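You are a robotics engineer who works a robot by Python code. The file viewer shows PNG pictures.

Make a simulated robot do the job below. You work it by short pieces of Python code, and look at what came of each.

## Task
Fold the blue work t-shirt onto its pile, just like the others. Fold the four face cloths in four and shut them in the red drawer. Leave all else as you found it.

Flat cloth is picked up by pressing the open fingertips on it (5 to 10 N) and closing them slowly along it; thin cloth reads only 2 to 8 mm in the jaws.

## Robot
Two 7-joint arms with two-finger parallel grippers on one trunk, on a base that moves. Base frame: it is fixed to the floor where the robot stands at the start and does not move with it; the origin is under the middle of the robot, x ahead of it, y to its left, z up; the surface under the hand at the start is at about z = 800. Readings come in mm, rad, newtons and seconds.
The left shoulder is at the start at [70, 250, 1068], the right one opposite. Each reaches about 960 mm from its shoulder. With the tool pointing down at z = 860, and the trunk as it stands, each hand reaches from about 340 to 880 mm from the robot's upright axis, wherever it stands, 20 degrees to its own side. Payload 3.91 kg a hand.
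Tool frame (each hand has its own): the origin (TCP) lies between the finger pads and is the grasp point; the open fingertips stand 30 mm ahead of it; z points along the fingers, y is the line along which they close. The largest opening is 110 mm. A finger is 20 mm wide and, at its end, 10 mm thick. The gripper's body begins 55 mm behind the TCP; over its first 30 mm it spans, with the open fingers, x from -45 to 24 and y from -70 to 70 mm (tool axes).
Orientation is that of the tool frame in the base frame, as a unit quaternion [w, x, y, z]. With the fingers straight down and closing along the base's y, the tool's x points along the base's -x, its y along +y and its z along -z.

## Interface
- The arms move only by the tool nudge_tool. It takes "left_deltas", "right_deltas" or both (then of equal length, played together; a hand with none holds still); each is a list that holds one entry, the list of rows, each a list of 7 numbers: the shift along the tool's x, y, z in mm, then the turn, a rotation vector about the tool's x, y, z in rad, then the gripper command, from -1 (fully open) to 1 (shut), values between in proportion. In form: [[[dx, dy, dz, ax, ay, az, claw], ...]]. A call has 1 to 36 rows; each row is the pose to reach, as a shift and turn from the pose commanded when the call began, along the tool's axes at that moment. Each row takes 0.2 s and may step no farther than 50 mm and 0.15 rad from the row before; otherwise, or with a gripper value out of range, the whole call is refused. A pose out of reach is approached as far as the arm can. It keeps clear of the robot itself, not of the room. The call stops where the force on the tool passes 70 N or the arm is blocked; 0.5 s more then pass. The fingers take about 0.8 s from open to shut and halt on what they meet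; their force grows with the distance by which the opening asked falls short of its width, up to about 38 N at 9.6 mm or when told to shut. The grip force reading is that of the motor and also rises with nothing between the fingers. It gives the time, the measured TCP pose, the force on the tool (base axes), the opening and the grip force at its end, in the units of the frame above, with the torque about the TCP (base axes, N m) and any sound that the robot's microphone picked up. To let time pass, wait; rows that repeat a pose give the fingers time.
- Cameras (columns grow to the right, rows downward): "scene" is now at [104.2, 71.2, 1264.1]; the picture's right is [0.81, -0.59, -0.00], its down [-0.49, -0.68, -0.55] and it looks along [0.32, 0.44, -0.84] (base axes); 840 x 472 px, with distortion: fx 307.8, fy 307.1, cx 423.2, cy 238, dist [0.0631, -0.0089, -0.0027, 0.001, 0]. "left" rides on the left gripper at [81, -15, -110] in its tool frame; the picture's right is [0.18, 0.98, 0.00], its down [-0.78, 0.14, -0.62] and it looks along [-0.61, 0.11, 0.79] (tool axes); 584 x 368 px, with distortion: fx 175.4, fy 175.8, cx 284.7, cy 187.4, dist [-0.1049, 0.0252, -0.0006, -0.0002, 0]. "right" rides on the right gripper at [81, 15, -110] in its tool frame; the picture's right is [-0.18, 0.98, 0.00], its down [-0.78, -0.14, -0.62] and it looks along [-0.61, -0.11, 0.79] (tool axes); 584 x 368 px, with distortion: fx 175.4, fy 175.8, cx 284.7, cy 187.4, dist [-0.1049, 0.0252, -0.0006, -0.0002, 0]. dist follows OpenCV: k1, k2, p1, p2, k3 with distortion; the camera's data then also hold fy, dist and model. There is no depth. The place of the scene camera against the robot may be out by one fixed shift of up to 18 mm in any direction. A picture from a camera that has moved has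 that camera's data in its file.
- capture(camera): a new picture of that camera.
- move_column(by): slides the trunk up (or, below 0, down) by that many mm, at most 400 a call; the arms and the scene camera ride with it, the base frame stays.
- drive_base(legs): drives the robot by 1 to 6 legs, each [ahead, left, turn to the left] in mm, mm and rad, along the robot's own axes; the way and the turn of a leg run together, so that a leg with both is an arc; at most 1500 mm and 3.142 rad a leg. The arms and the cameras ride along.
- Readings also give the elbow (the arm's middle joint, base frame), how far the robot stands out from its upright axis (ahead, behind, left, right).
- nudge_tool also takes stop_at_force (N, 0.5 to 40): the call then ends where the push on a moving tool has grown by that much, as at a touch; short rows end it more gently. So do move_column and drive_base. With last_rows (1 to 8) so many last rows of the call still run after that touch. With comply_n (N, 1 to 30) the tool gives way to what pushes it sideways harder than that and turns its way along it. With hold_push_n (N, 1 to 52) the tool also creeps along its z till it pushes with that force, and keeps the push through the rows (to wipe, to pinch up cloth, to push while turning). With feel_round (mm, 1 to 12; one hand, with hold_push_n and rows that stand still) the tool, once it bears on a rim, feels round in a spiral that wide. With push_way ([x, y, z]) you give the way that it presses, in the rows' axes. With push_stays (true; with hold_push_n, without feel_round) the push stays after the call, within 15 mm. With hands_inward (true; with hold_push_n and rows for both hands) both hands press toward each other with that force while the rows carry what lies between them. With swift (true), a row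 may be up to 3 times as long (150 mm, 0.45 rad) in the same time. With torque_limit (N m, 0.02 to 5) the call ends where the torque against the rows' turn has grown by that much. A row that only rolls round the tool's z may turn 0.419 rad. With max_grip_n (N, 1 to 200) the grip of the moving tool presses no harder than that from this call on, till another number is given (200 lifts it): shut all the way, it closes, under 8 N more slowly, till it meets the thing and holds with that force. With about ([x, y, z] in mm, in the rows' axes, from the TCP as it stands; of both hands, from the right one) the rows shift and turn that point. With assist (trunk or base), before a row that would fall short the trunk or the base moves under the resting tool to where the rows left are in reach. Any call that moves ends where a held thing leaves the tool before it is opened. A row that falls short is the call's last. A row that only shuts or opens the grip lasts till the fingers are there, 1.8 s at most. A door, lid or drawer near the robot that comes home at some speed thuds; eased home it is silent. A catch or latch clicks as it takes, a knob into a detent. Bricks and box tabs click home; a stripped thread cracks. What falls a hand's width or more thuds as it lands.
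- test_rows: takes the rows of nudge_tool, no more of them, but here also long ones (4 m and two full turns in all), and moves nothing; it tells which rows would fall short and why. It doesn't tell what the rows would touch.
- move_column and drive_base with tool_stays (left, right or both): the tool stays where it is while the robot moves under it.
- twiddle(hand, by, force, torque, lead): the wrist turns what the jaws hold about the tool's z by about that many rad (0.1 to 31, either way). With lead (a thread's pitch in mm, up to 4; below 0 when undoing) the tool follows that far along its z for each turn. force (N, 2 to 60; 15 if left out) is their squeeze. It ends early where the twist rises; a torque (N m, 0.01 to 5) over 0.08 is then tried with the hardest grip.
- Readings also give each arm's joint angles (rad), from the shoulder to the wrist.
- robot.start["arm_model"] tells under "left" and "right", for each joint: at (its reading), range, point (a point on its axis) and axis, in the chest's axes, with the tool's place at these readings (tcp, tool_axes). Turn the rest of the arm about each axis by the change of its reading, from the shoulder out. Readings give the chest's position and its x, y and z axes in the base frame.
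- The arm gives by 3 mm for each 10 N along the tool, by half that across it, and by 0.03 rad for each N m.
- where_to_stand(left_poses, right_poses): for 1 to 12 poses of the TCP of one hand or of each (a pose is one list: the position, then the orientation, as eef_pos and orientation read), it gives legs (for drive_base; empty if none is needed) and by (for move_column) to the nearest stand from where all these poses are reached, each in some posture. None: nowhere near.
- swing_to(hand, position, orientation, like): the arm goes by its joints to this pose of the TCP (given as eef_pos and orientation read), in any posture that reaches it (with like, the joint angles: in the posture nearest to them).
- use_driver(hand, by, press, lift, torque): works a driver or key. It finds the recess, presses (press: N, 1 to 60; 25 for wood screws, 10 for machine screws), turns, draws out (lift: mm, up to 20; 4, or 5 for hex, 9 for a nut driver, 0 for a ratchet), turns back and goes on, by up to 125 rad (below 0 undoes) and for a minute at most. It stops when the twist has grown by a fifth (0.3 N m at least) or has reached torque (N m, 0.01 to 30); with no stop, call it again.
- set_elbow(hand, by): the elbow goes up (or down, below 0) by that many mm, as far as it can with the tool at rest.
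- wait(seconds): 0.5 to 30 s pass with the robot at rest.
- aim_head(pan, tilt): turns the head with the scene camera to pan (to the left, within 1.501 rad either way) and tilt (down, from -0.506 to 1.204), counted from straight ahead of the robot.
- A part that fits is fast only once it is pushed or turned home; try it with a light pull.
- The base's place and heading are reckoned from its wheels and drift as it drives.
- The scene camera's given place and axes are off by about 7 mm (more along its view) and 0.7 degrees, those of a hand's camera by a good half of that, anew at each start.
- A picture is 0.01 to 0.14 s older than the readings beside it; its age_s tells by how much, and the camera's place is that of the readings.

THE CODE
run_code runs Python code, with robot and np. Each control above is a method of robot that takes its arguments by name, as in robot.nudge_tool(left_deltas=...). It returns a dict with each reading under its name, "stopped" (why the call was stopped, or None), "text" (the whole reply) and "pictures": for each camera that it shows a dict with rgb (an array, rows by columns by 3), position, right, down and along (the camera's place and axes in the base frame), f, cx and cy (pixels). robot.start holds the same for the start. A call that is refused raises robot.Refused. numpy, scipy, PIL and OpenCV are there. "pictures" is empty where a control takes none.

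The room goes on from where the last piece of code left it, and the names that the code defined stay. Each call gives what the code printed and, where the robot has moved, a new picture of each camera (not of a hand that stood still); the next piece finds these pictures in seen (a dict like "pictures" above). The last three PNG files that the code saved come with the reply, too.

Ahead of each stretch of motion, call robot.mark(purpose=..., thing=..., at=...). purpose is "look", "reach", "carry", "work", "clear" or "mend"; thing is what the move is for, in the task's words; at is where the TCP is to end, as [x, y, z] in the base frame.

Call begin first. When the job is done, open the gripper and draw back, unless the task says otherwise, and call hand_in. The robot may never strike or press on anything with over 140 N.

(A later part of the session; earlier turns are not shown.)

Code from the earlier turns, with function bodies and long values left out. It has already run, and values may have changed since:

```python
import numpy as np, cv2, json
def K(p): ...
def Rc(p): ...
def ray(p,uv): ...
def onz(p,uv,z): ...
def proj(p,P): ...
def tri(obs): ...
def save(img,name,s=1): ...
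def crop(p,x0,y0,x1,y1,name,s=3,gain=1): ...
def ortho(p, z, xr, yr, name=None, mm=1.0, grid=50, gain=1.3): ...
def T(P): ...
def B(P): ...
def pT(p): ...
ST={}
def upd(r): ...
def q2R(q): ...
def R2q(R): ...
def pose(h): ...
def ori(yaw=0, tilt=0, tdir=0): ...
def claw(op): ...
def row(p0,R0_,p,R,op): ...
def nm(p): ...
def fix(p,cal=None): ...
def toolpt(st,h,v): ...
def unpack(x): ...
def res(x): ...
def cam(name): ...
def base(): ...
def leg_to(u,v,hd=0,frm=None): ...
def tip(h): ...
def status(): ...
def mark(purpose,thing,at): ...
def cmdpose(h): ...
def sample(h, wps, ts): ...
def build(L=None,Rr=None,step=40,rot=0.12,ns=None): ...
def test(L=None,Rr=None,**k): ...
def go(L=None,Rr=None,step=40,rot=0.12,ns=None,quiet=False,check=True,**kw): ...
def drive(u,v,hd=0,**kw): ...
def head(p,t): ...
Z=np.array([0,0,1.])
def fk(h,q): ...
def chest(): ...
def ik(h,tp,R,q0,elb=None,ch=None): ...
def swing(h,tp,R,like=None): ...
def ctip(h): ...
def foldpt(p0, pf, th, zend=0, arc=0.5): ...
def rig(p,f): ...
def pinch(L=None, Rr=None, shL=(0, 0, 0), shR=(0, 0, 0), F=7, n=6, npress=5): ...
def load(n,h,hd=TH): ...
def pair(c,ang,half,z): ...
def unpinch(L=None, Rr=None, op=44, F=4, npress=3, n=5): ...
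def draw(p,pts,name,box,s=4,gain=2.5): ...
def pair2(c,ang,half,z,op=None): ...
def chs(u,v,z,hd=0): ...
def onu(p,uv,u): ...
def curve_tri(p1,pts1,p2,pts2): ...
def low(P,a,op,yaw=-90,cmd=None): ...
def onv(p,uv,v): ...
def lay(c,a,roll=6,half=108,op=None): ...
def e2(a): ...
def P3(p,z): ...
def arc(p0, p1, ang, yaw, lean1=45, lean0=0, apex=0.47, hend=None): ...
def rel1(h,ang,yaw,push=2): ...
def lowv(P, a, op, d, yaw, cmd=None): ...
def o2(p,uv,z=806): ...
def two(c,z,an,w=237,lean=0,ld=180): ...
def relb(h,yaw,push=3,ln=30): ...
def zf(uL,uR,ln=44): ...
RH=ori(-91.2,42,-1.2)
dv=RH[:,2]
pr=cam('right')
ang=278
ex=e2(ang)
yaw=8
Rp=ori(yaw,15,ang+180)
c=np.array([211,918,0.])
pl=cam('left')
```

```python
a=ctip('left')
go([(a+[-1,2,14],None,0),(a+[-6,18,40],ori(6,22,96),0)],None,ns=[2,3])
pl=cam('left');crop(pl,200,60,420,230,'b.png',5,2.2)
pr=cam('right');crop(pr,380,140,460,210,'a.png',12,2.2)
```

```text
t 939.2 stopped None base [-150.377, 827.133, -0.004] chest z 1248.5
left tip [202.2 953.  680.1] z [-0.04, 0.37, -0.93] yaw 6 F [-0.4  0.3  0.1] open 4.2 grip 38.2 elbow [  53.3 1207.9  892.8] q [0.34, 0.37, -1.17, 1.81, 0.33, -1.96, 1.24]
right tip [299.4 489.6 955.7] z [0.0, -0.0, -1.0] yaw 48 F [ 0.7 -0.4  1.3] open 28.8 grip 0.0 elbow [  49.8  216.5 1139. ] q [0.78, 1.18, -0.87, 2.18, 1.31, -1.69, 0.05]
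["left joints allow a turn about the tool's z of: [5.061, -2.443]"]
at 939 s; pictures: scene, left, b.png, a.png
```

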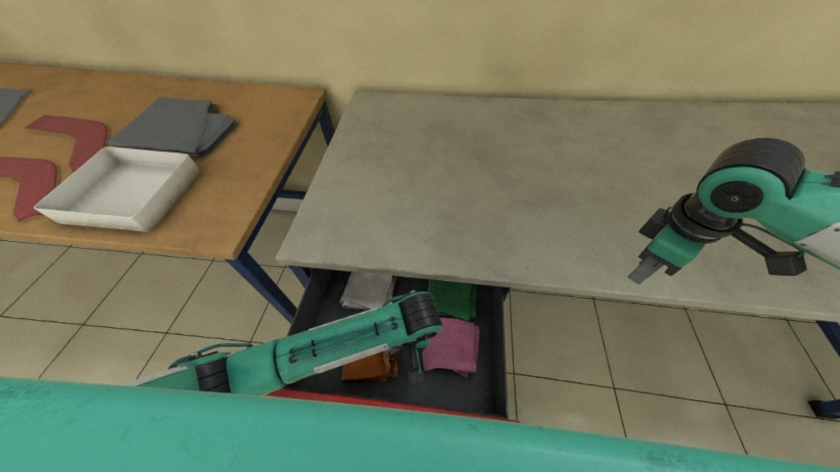

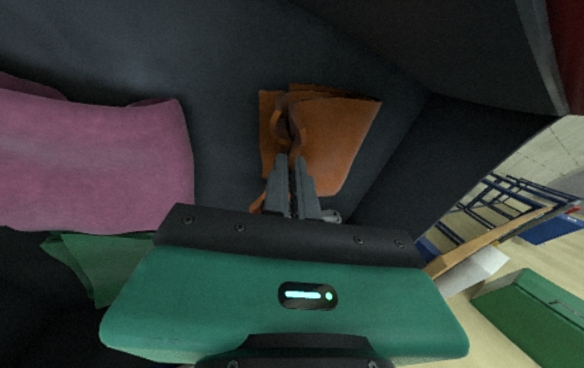

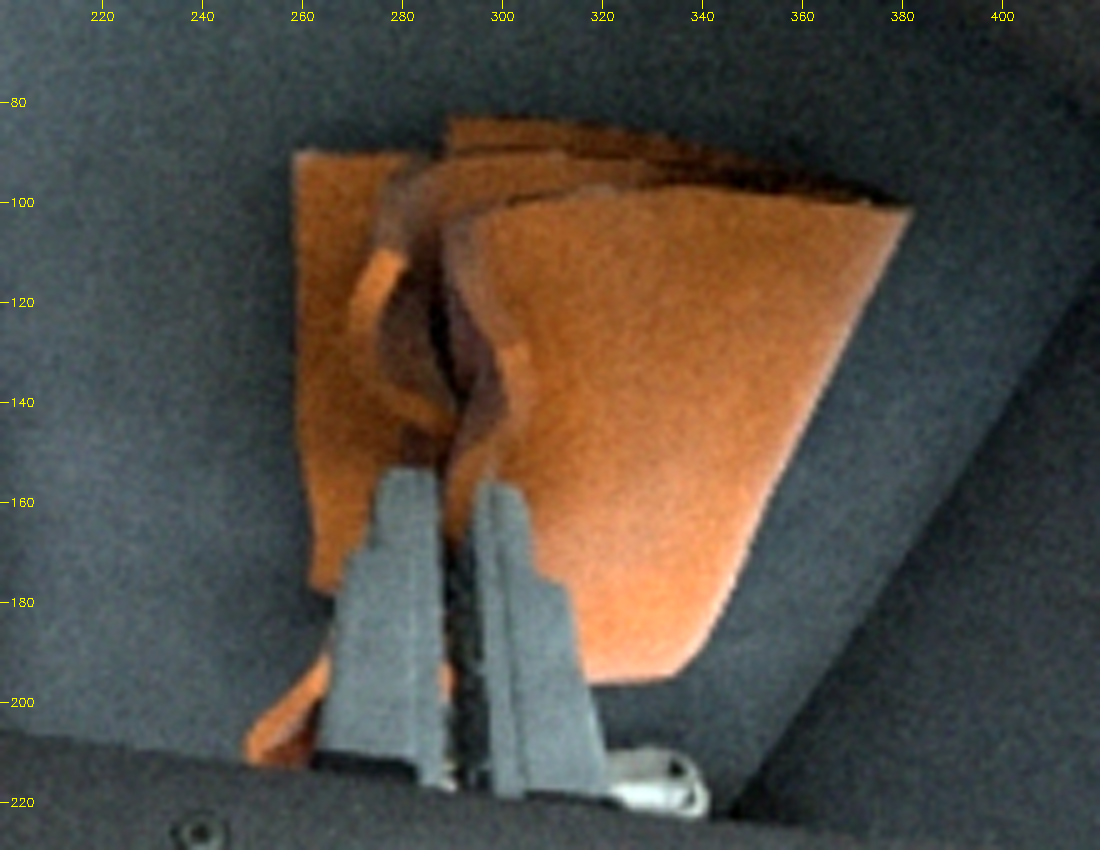

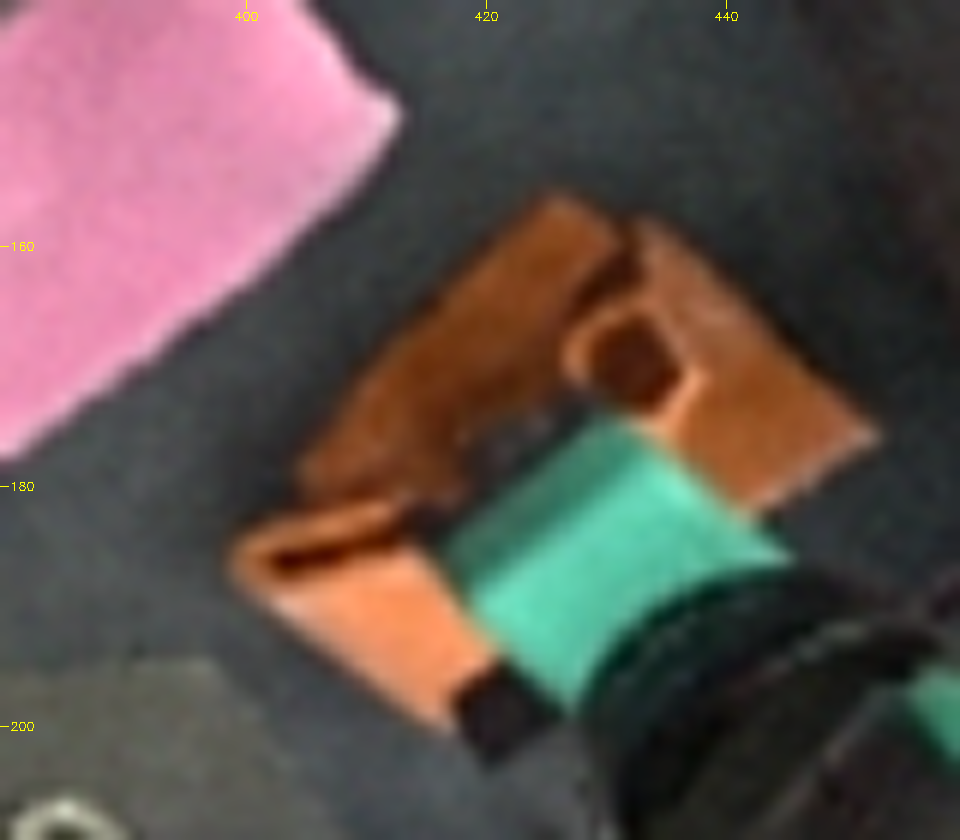

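```python
for n,uv,z in[('3rd corner',(259,90),643),('3rd mid',(260,148),643),('3rd far',(262,178),645),('4th',(289,83),640),('spine near',(382,101),650),('spine far',(337,193),655)]:print(n,onz(pl,uv,z).round())
print(tri([(pl,(250,209)),(pr,(399,186))]),tri([(pl,(279,110)),(pr,(433.5,165))]),tri([(pl,(302,130)),(pr,(437,171))]))
```

```text
3rd corner [152. 924. 643.]
3rd mid [206. 936. 643.]
3rd far [243. 946. 645.]
4th [141. 950. 640.]
spine near [ 129. 1063.  650.]
spine far [ 262. 1066.  655.]
(array([266. , 929. , 670.3]), [0.7, 0.7]) (array([156.5, 929.5, 681.1]), [0.5, 0.5]) (array([162. , 941.8, 697.2]), [1.9, 1.9])
at 939 s; pictures: none, as the robot has not moved
```

```python
ang=100;ex=e2(ang);yaw=9
a=np.array([195,967,657.])
mark('mend','orange face cloth',a)
W=[((198,968,672),ori(yaw,30,ang),0),(a,ori(yaw,36,ang),0),(a-3*ex+2*Z,None,22),(a-42*ex+10*Z,ori(yaw,30,ang),24),(a-45*ex+70*Z,ori(yaw,12,ang),28),((205,1000,790),ori(0,0,ang),30)]
go(W,None,ns=[2,2,2,3,3,4])
p=cam('scene');pl=cam('left');ortho(pl,648,(100,330),(870,1110),'a.png',0.3,20,2.2);crop(p,325,265,495,395,'b.png',7,1.6)
```

```text
t 943.7 stopped None base [-150.377, 827.133, -0.004] chest z 1248.8
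left tip [204.5 999.9 789.4] z [0.01, -0.01, -1.0] yaw -0 F [-0.3  0.6  0.2] open 31.1 grip 0.1 elbow [ 113.4 1360.5 1038. ] q [0.73, 0.82, -1.42, 2.23, 0.83, -1.52, 1.37]
right tip [299.4 490.  955.8] z [0.0, -0.0, -1.0] yaw 48 F [ 0.5 -0.1  1.1] open 28.8 grip 0.3 elbow [  49.8  216.5 1139. ] q [0.78, 1.18, -0.87, 2.18, 1.31, -1.69, 0.05]
["left joints allow a turn about the tool's z of: [4.887, -2.269]"]
at 944 s; pictures: scene, left, a.png, b.png
```

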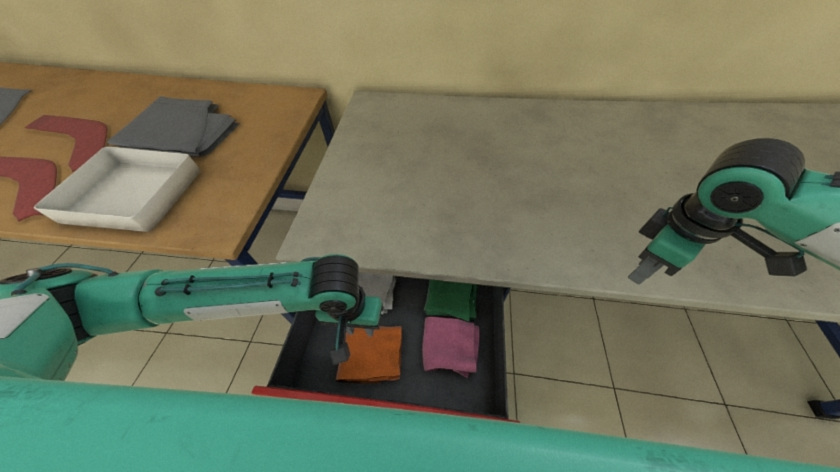

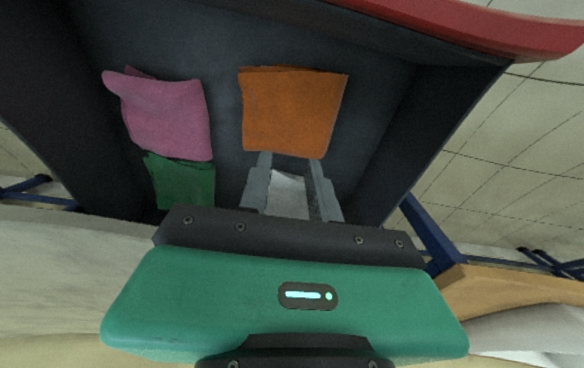

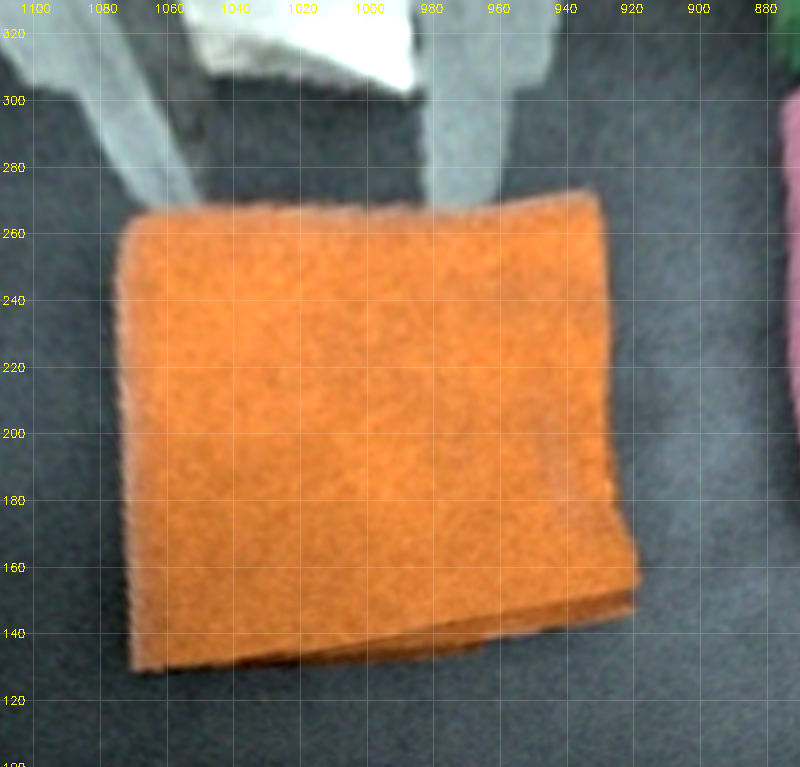

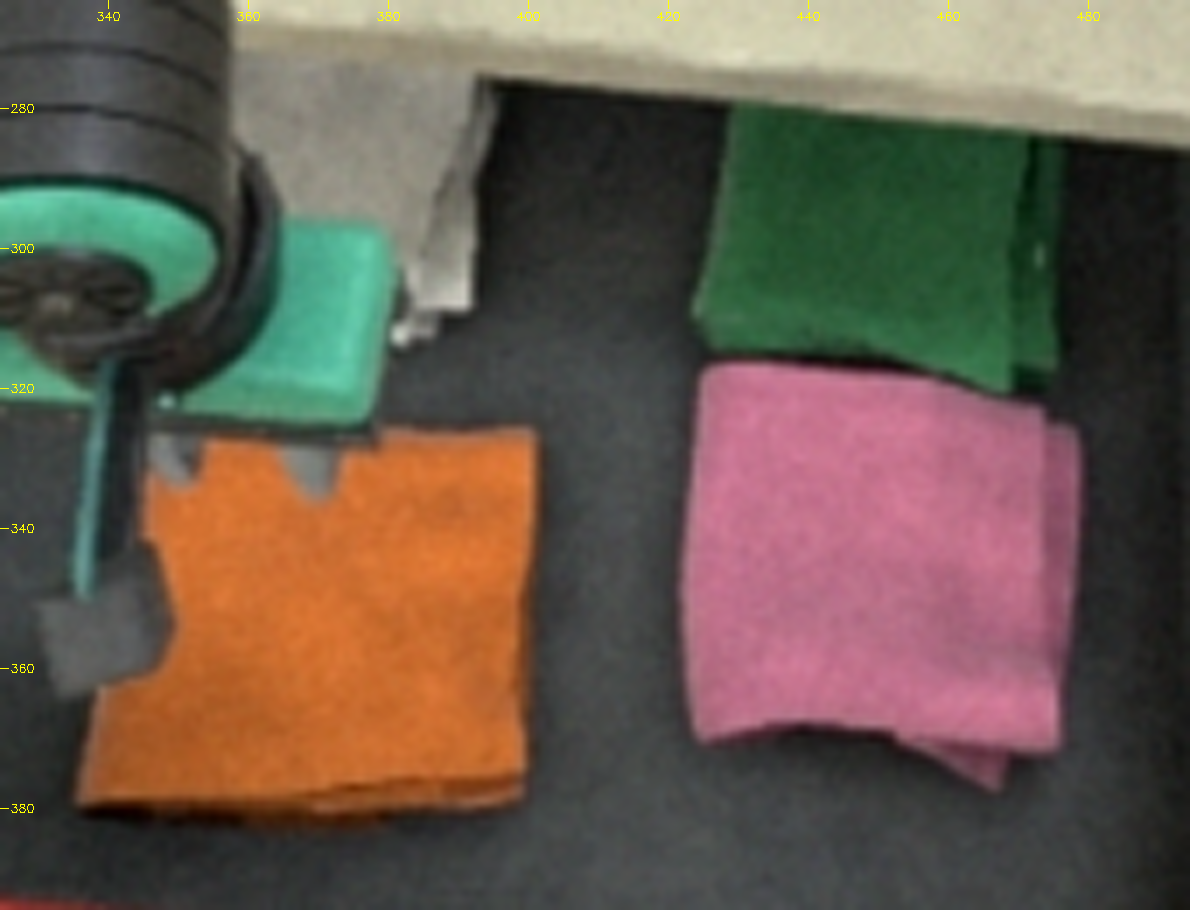

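```python
ang=274;ex=e2(ang);yaw=4
Rp=ori(yaw,15,ang+180)
c=np.array([203,937,0.])
mark('mend','orange face cloth',P3(c,643))
go([((204,965,730),ori(2,8,92),32),(P3(c,675)+3*ex,Rp,32),(P3(c,647),Rp,32)],None,ns=[3,3,3],quiet=True)
pl=cam('left');crop(pl,200,60,420,230,'b.png',5,2.2)
status()
```

```text
t 946.1 stopped None base [-150.377, 827.133, -0.004] chest z 1248.5
left tip [202.5 937.3 646.9] z [-0.02, 0.26, -0.96] yaw 4 F [-0.7  0.4  0.3] open 31.1 grip 0.1 elbow [ 139.2 1234.3  951. ] q [0.63, 0.44, -1.57, 1.76, 0.63, -1.63, 1.49]
right tip [299.3 489.5 955.6] z [0.0, 0.0, -1.0] yaw 48 F [ 0.6 -0.4  1.2] open 28.8 grip 0.0 elbow [  49.8  216.5 1139. ] q [0.78, 1.18, -0.87, 2.18, 1.31, -1.69, 0.05]
["left joints allow a turn about the tool's z of: [5.061, -2.618]"]
at 946 s; pictures: scene, left, b.png
```

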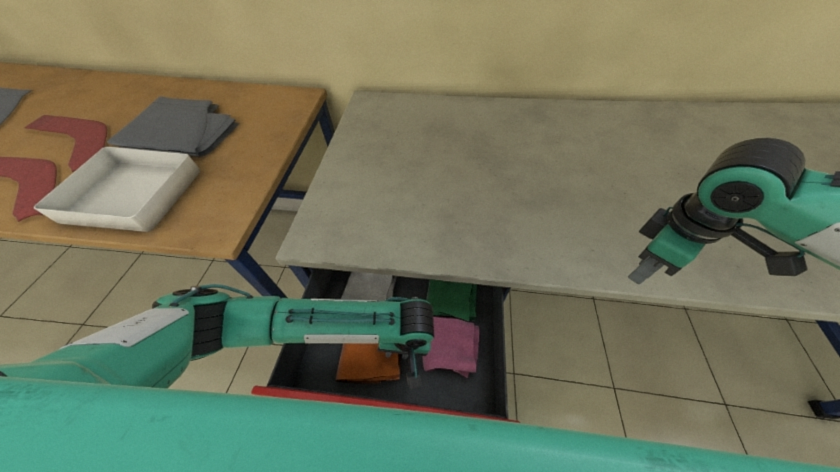

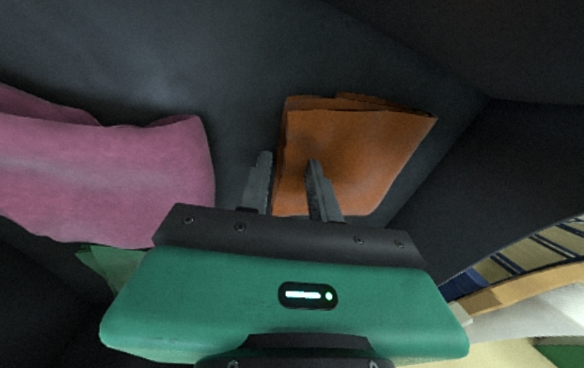

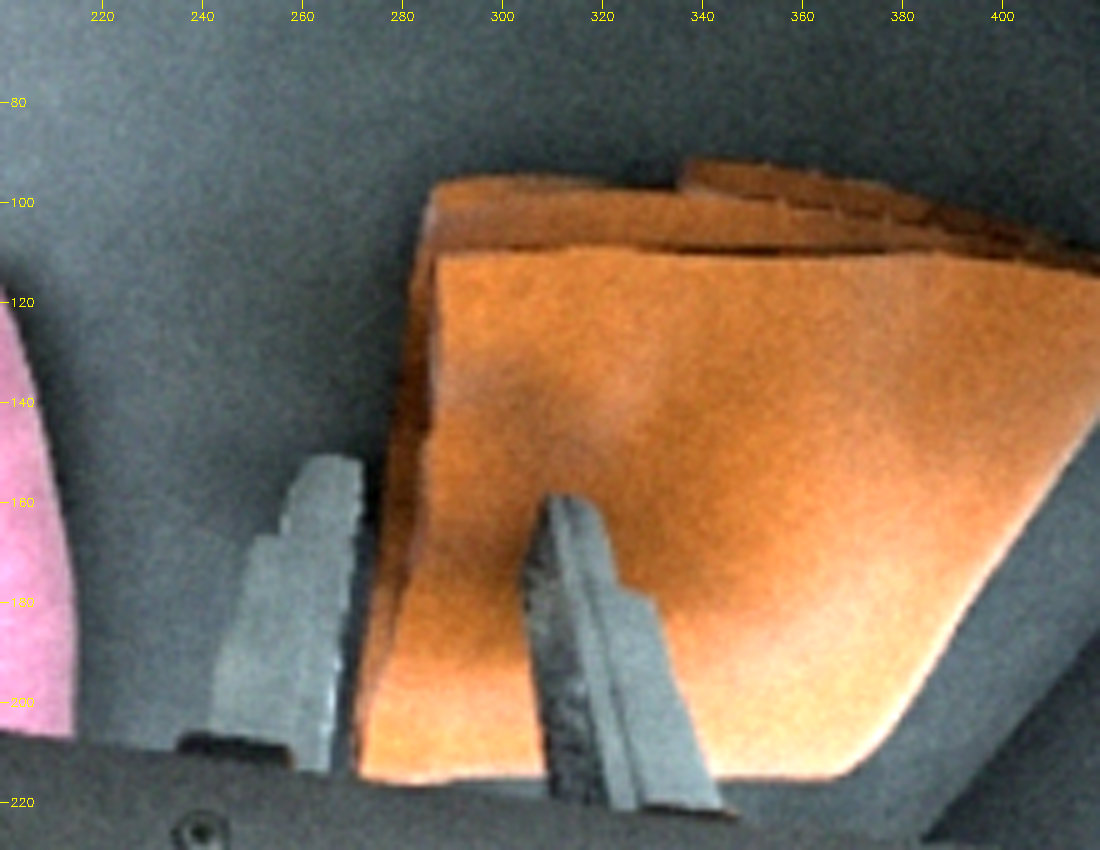

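```python
pinch(True,None,-14*ex,F=6,npress=3)
a=ctip('left')
if 3.8<ST['left_opening']<8.5:
    W=[(a+[0,2,12],None,0),((202,970,685),ori(4,15,94),0),((200,1015,724),ori(4,10,94),0),((198,1062,741),ori(4,4,94),0),((196,1094,733),ori(4,0,94),0)]
    go(W,None,ns=[2,2,3,3,3])
pl=cam('left');crop(pl,160,40,400,230,'b.png',4,2.2);p=cam('scene');crop(p,315,290,435,395,'a.png',8,1.6)
```

```text
t 948.7 stopped None base [-150.377, 827.133, -0.004] chest z 1248.5
left tip [201.3 951.5 642.1] z [-0.02, 0.26, -0.96] yaw 4 F [-0.3 -1.1  5.2] open 7.0 grip 3.6 elbow [ 134.1 1245.2  953.1] q [0.63, 0.48, -1.57, 1.77, 0.62, -1.61, 1.48]
right tip [299.2 489.5 955.6] z [0.0, 0.0, -1.0] yaw 48 F [ 0.7 -0.3  1.1] open 28.8 grip 0.0 elbow [  49.8  216.5 1139. ] q [0.78, 1.18, -0.87, 2.18, 1.31, -1.69, 0.05]
["left joints allow a turn about the tool's z of: [5.061, -2.618]"]
t 951.9 stopped None base [-150.377, 827.133, -0.004] chest z 1247.8
left tip [ 195.5 1096.2  732.5] z [0.0, 0.0, -1.0] yaw 4 F [-0.7  0.6  0. ] open 4.2 grip 38.3 elbow [  49.1 1416.9 1073.1] q [0.62, 1.05, -1.42, 2.16, 0.78, -1.28, 1.26]
right tip [299.3 490.5 955.9] z [0.0, -0.0, -1.0] yaw 48 F [ 0.7 -0.3  1. ] open 28.8 grip 0.0 elbow [  49.9  216.7 1138. ] q [0.78, 1.18, -0.87, 2.18, 1.31, -1.69, 0.05]
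["left joints allow a turn about the tool's z of: [4.712, -3.142]"]
at 952 s; pictures: scene, left, b.png, a.png
```

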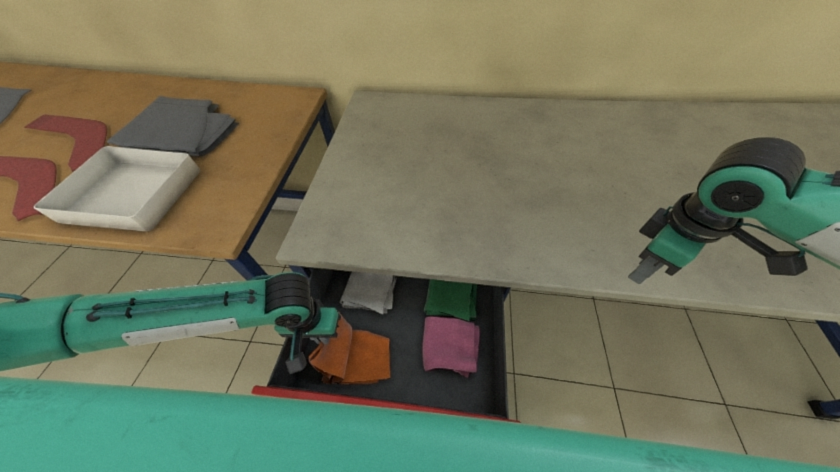

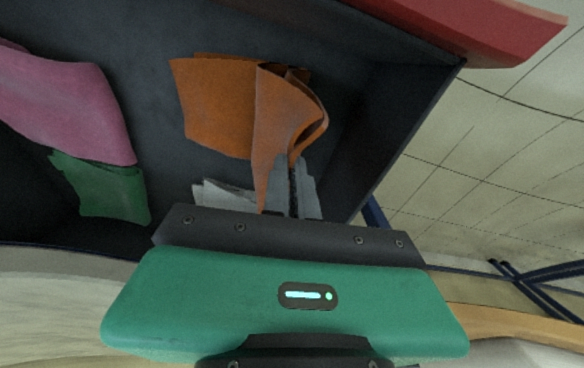

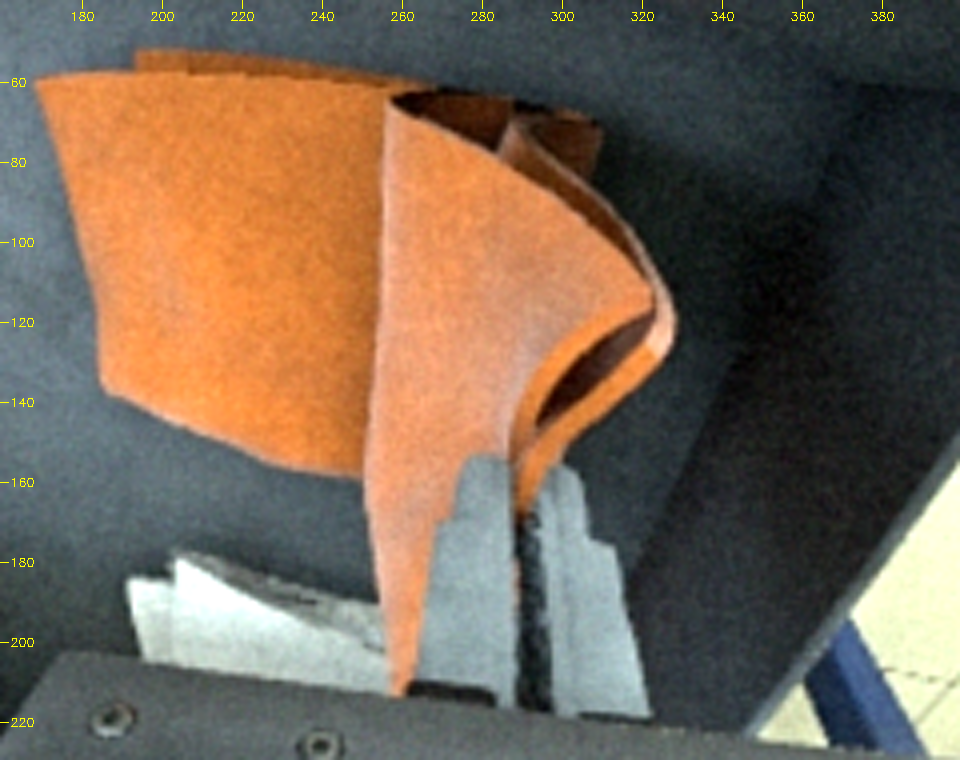

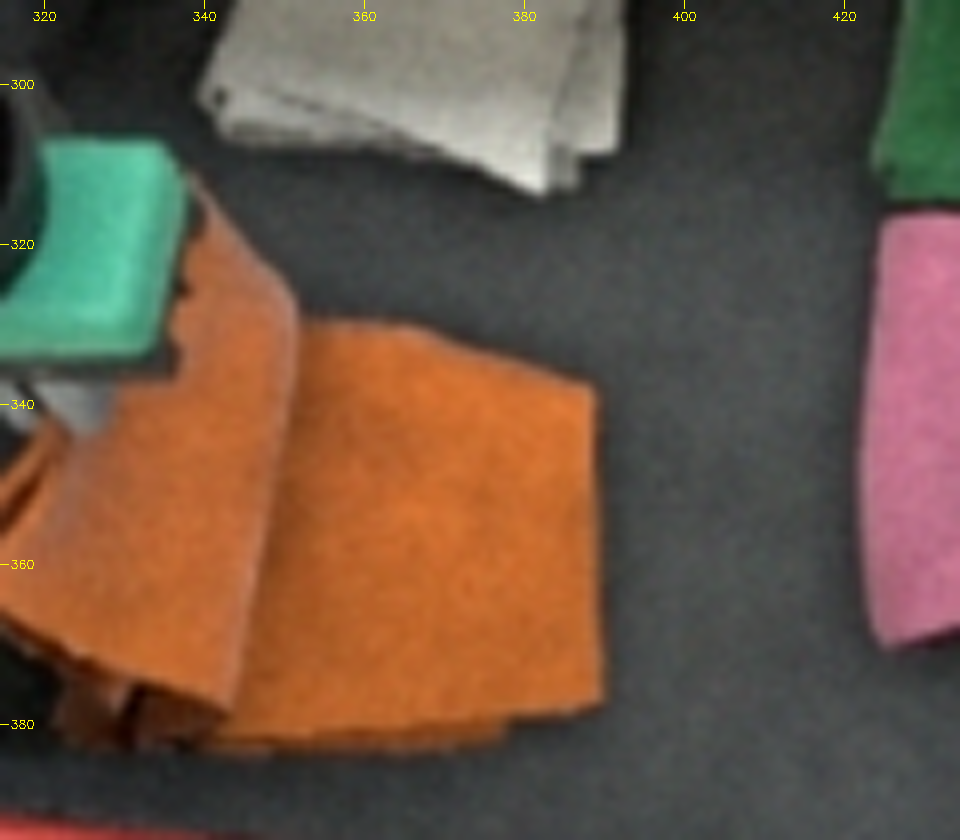

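```python
P_={n:onz(pl,uv,z) for n,uv,z in[('3c',(168,59),643),('3m',(181,103),643),('3f',(185,136),646),('4c',(193,52),640),('bend',(309,71),648)]}
for k,v in P_.items():print(k,v.round())
vt=P_['3m'][1]+10+33;print(vt)
a=np.array([196,vt,658.]);yaw=5;ang=95;ex=e2(ang)
mark('mend','orange face cloth',a)
W=[((196,1066,736),ori(yaw,8,ang),0),((196,1030,716),ori(yaw,22,ang),0),((196,vt+8,684),ori(yaw,33,ang),0),(a,ori(yaw,38,ang),0)]
go(W,None,ns=[3,3,3,3])
pl=cam('left');crop(pl,200,40,420,230,'b.png',4,2.2)
```

```text
3c [147. 944. 643.]
3m [193. 956. 643.]
3f [236. 959. 646.]
4c [135. 972. 640.]
bend [ 123. 1101.  648.]
998.8872850524472
t 955.0 stopped None base [-150.377, 827.133, -0.004] chest z 1248.7
left tip [195.3 997.4 658.5] z [-0.06, 0.61, -0.79] yaw 5 F [-0.6  0.6  1.4] open 3.9 grip 37.9 elbow [ 174.9 1208.7  967. ] q [0.74, 0.37, -1.76, 1.67, 0.74, -1.9, 1.61]
right tip [299.3 489.5 955.7] z [0.0, -0.0, -1.0] yaw 48 F [ 0.6 -0.2  0.9] open 28.8 grip 0.1 elbow [  49.8  216.6 1139. ] q [0.78, 1.18, -0.87, 2.19, 1.31, -1.69, 0.05]
["left joints allow a turn about the tool's z of: [4.887, -1.571]"]
at 955 s; pictures: scene, left, b.png
```

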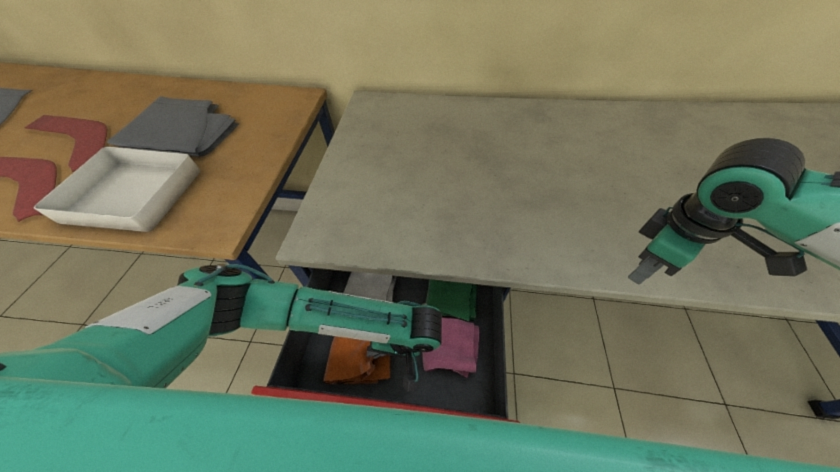

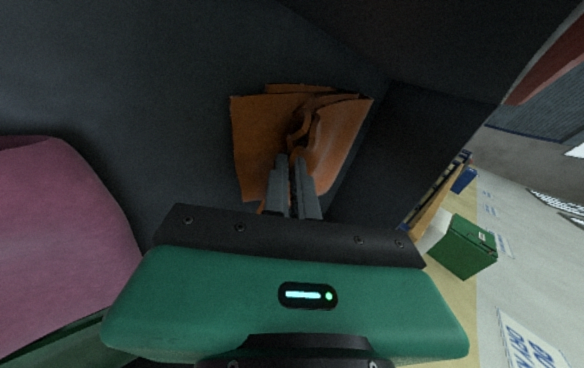

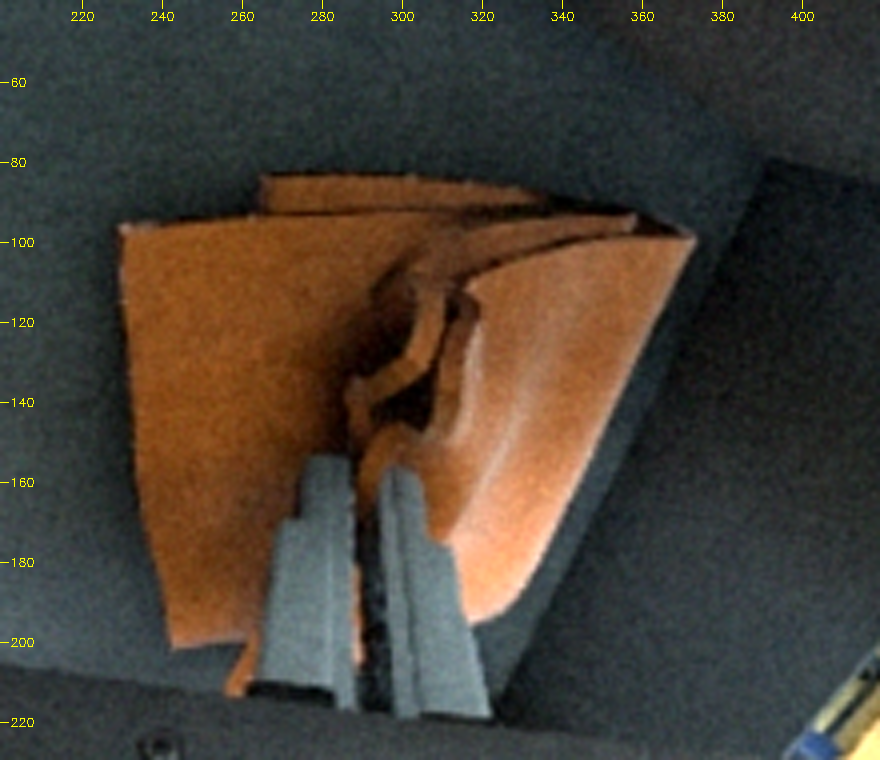

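```python
crop(pl,265,80,375,165,'b.png',10,2.6);p=cam('scene');crop(p,315,325,405,395,'a.png',11,1.8);pr=cam('right');crop(pr,395,140,475,210,'c.png',12,2.2)
for n,uv,z in[('3c',(230,96),643),('3m',(234,160),643),('4c',(264,84),640),('spine',(373,98),650)]:print(n,onz(pl,uv,z).round())
```

```text
3c [146. 943. 643.]
3m [194. 951. 643.]
4c [136. 968. 640.]
spine [ 124. 1111.  650.]
at 960 s; pictures: b.png, a.png, c.png
```

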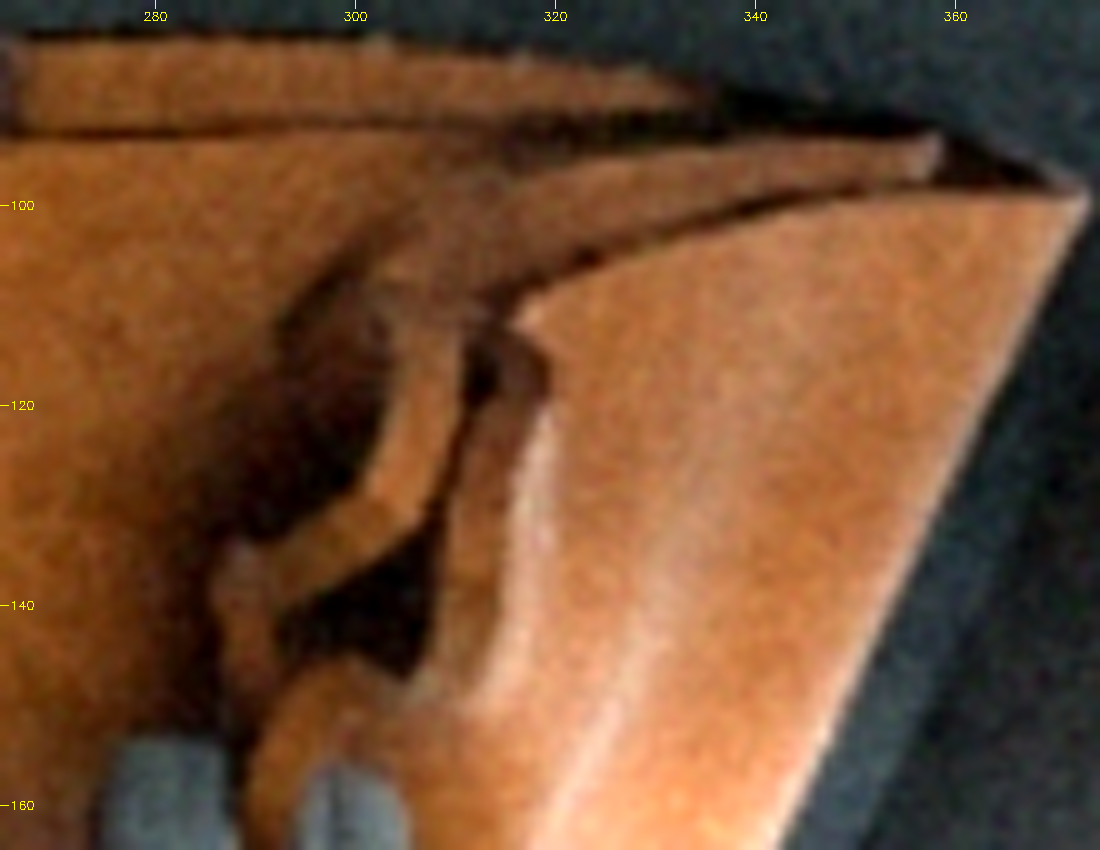

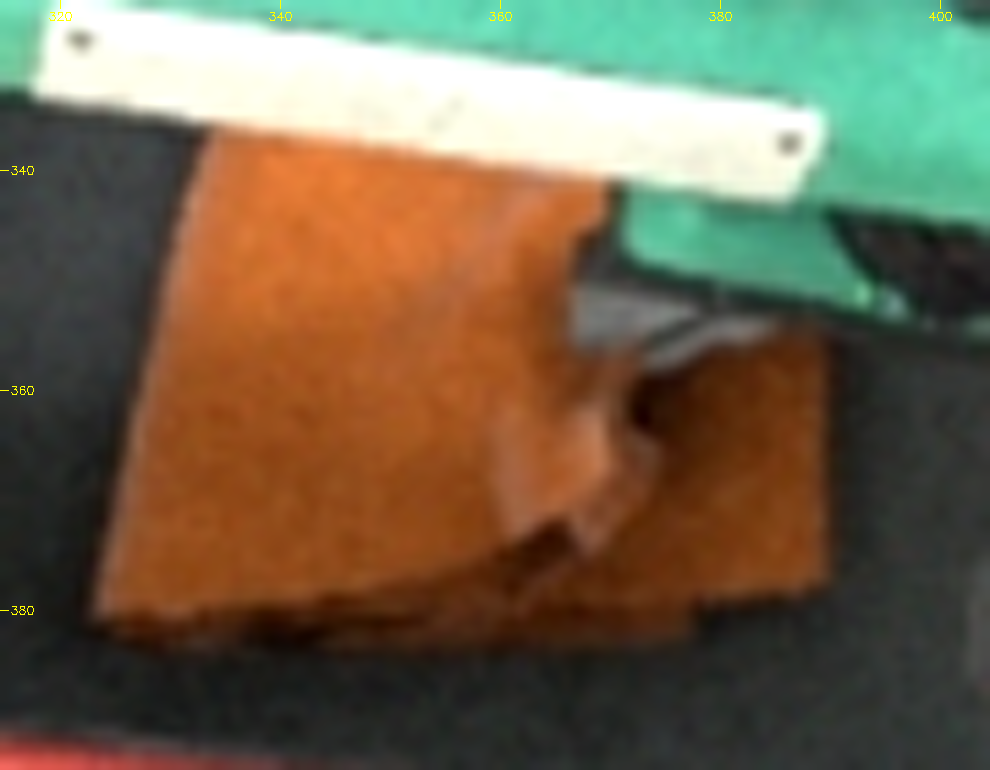

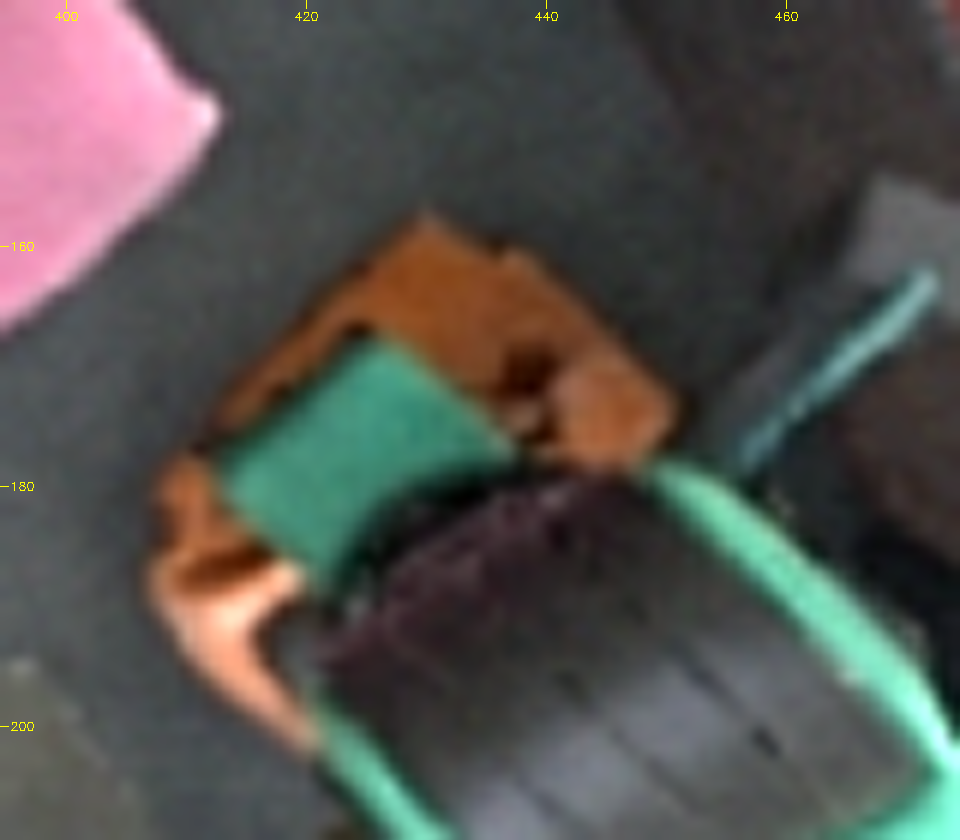

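```python
a=ctip('left')+[-3,-8,0]
W=[(a,None,0),(a-3*ex+2*Z,None,22),(a-42*ex+10*Z,ori(yaw,30,ang),24),(a-45*ex+70*Z,ori(yaw,12,ang),28),((200,1020,795),ori(-10,0,ang),30)]
mark('clear','orange face cloth',(200,1020,795))
go(W,None,ns=[2,2,3,3,4])
p=cam('scene');pl=cam('left');ortho(pl,650,(100,330),(900,1140),'a.png',0.3,20,2.2);crop(pl,200,40,400,180,'b.png',5,2.4)
```

```text
t 963.9 stopped None base [-150.47, 827.172, -0.004] chest z 1248.0
left tip [ 200.6 1020.3  795.1] z [0.0, 0.0, -1.0] yaw -10 F [-1.   0.5  0.1] open 29.1 grip 0.0 elbow [ 139.8 1377.6 1093. ] q [0.96, 0.88, -1.68, 2.26, 0.9, -1.4, 1.28]
right tip [299.1 490.5 956.2] z [0.0, -0.0, -1.0] yaw 48 F [ 0.2 -0.1  0.9] open 28.8 grip 0.0 elbow [  49.8  216.6 1139. ] q [0.78, 1.18, -0.87, 2.18, 1.31, -1.69, 0.05]
["left joints allow a turn about the tool's z of: [4.712, -2.443]"]
at 964 s; pictures: scene, left, a.png, b.png
```

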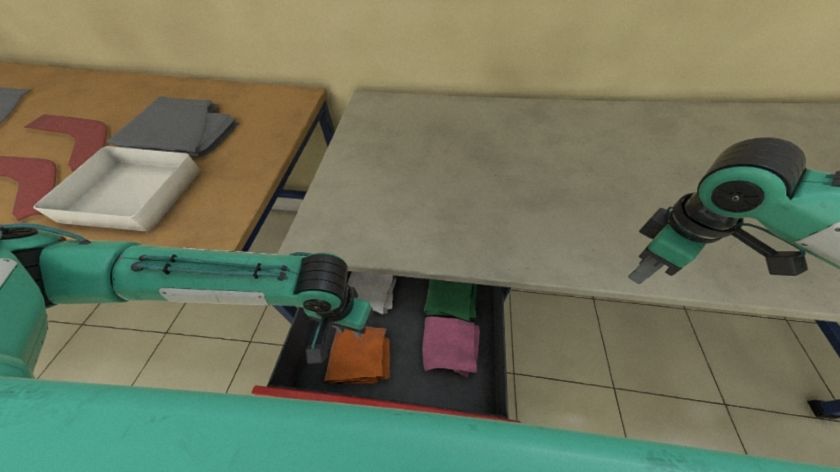

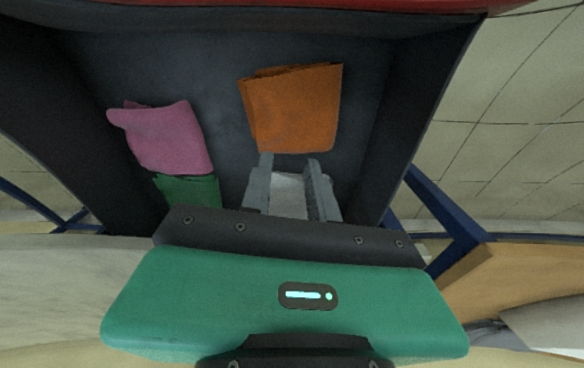

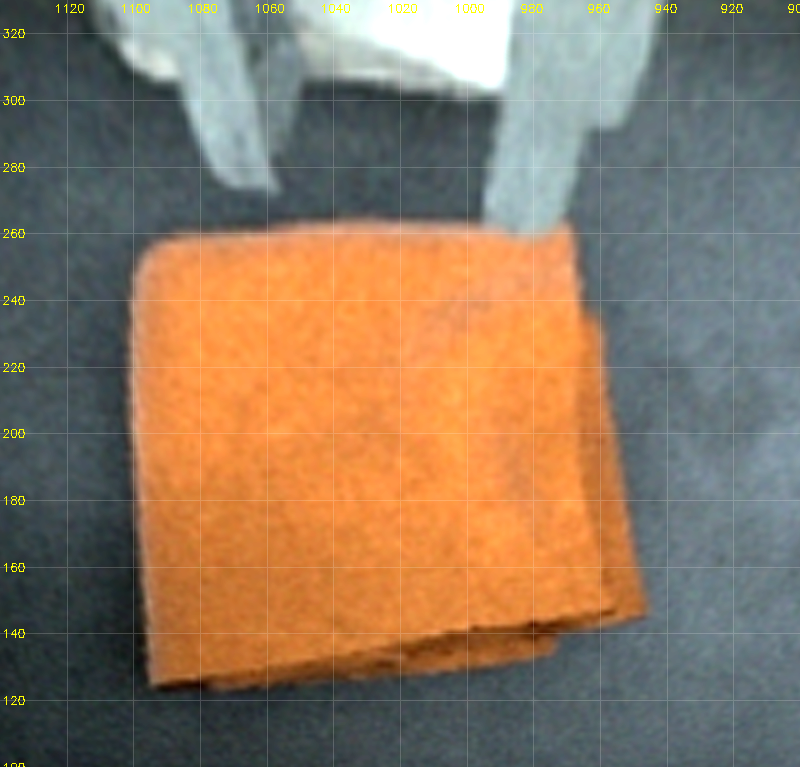

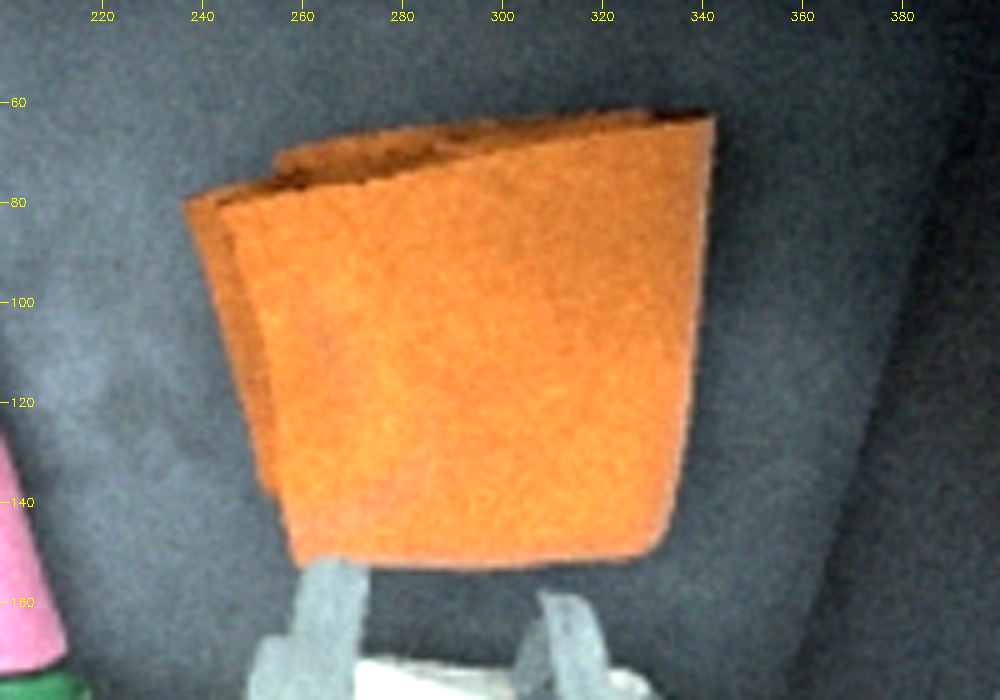

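```python
gb=np.array([41.2,991.4,681.4])
mark('reach','red drawer',gb)
WL=[((205,1015,790),ori(-50,28,0),30),((140,1005,812),ori(-91,56,0),30),((22,998,798),ori(-91,57,0),30),((10,992,735),ori(-91,46,-1),30),(gb-36*dv,RH,28)]
go(WL,None,ns=[7,7,3,3,2])
p=cam('scene');pl=cam('left')
draw(pl,[gb-12*dv,gb-12*dv+[1,55,0]],'a.png',(180,40,420,240),4,1.5);crop(p,250,255,530,425,'b.png',4,1.7)
```

```text
t 968.9 stopped None base [-150.47, 827.172, -0.004] chest z 1248.5
left tip [ 17.5 991.7 708.1] z [0.67, -0.01, -0.75] yaw -91 F [-0.5  0.5  0.3] open 29.1 grip 0.1 elbow [ -50.5 1348.   952. ] q [0.12, 0.78, -1.86, 2.19, -0.8, -1.58, 0.26]
right tip [299.5 489.9 955.9] z [0.0, -0.0, -1.0] yaw 48 F [ 0.7 -0.4  1.2] open 28.8 grip 0.0 elbow [  50.3  217.7 1139.1] q [0.78, 1.18, -0.87, 2.18, 1.31, -1.69, 0.05]
["left joints allow a turn about the tool's z of: [3.665, -4.189]"]
at 969 s; pictures: scene, left, a.png, b.png
```

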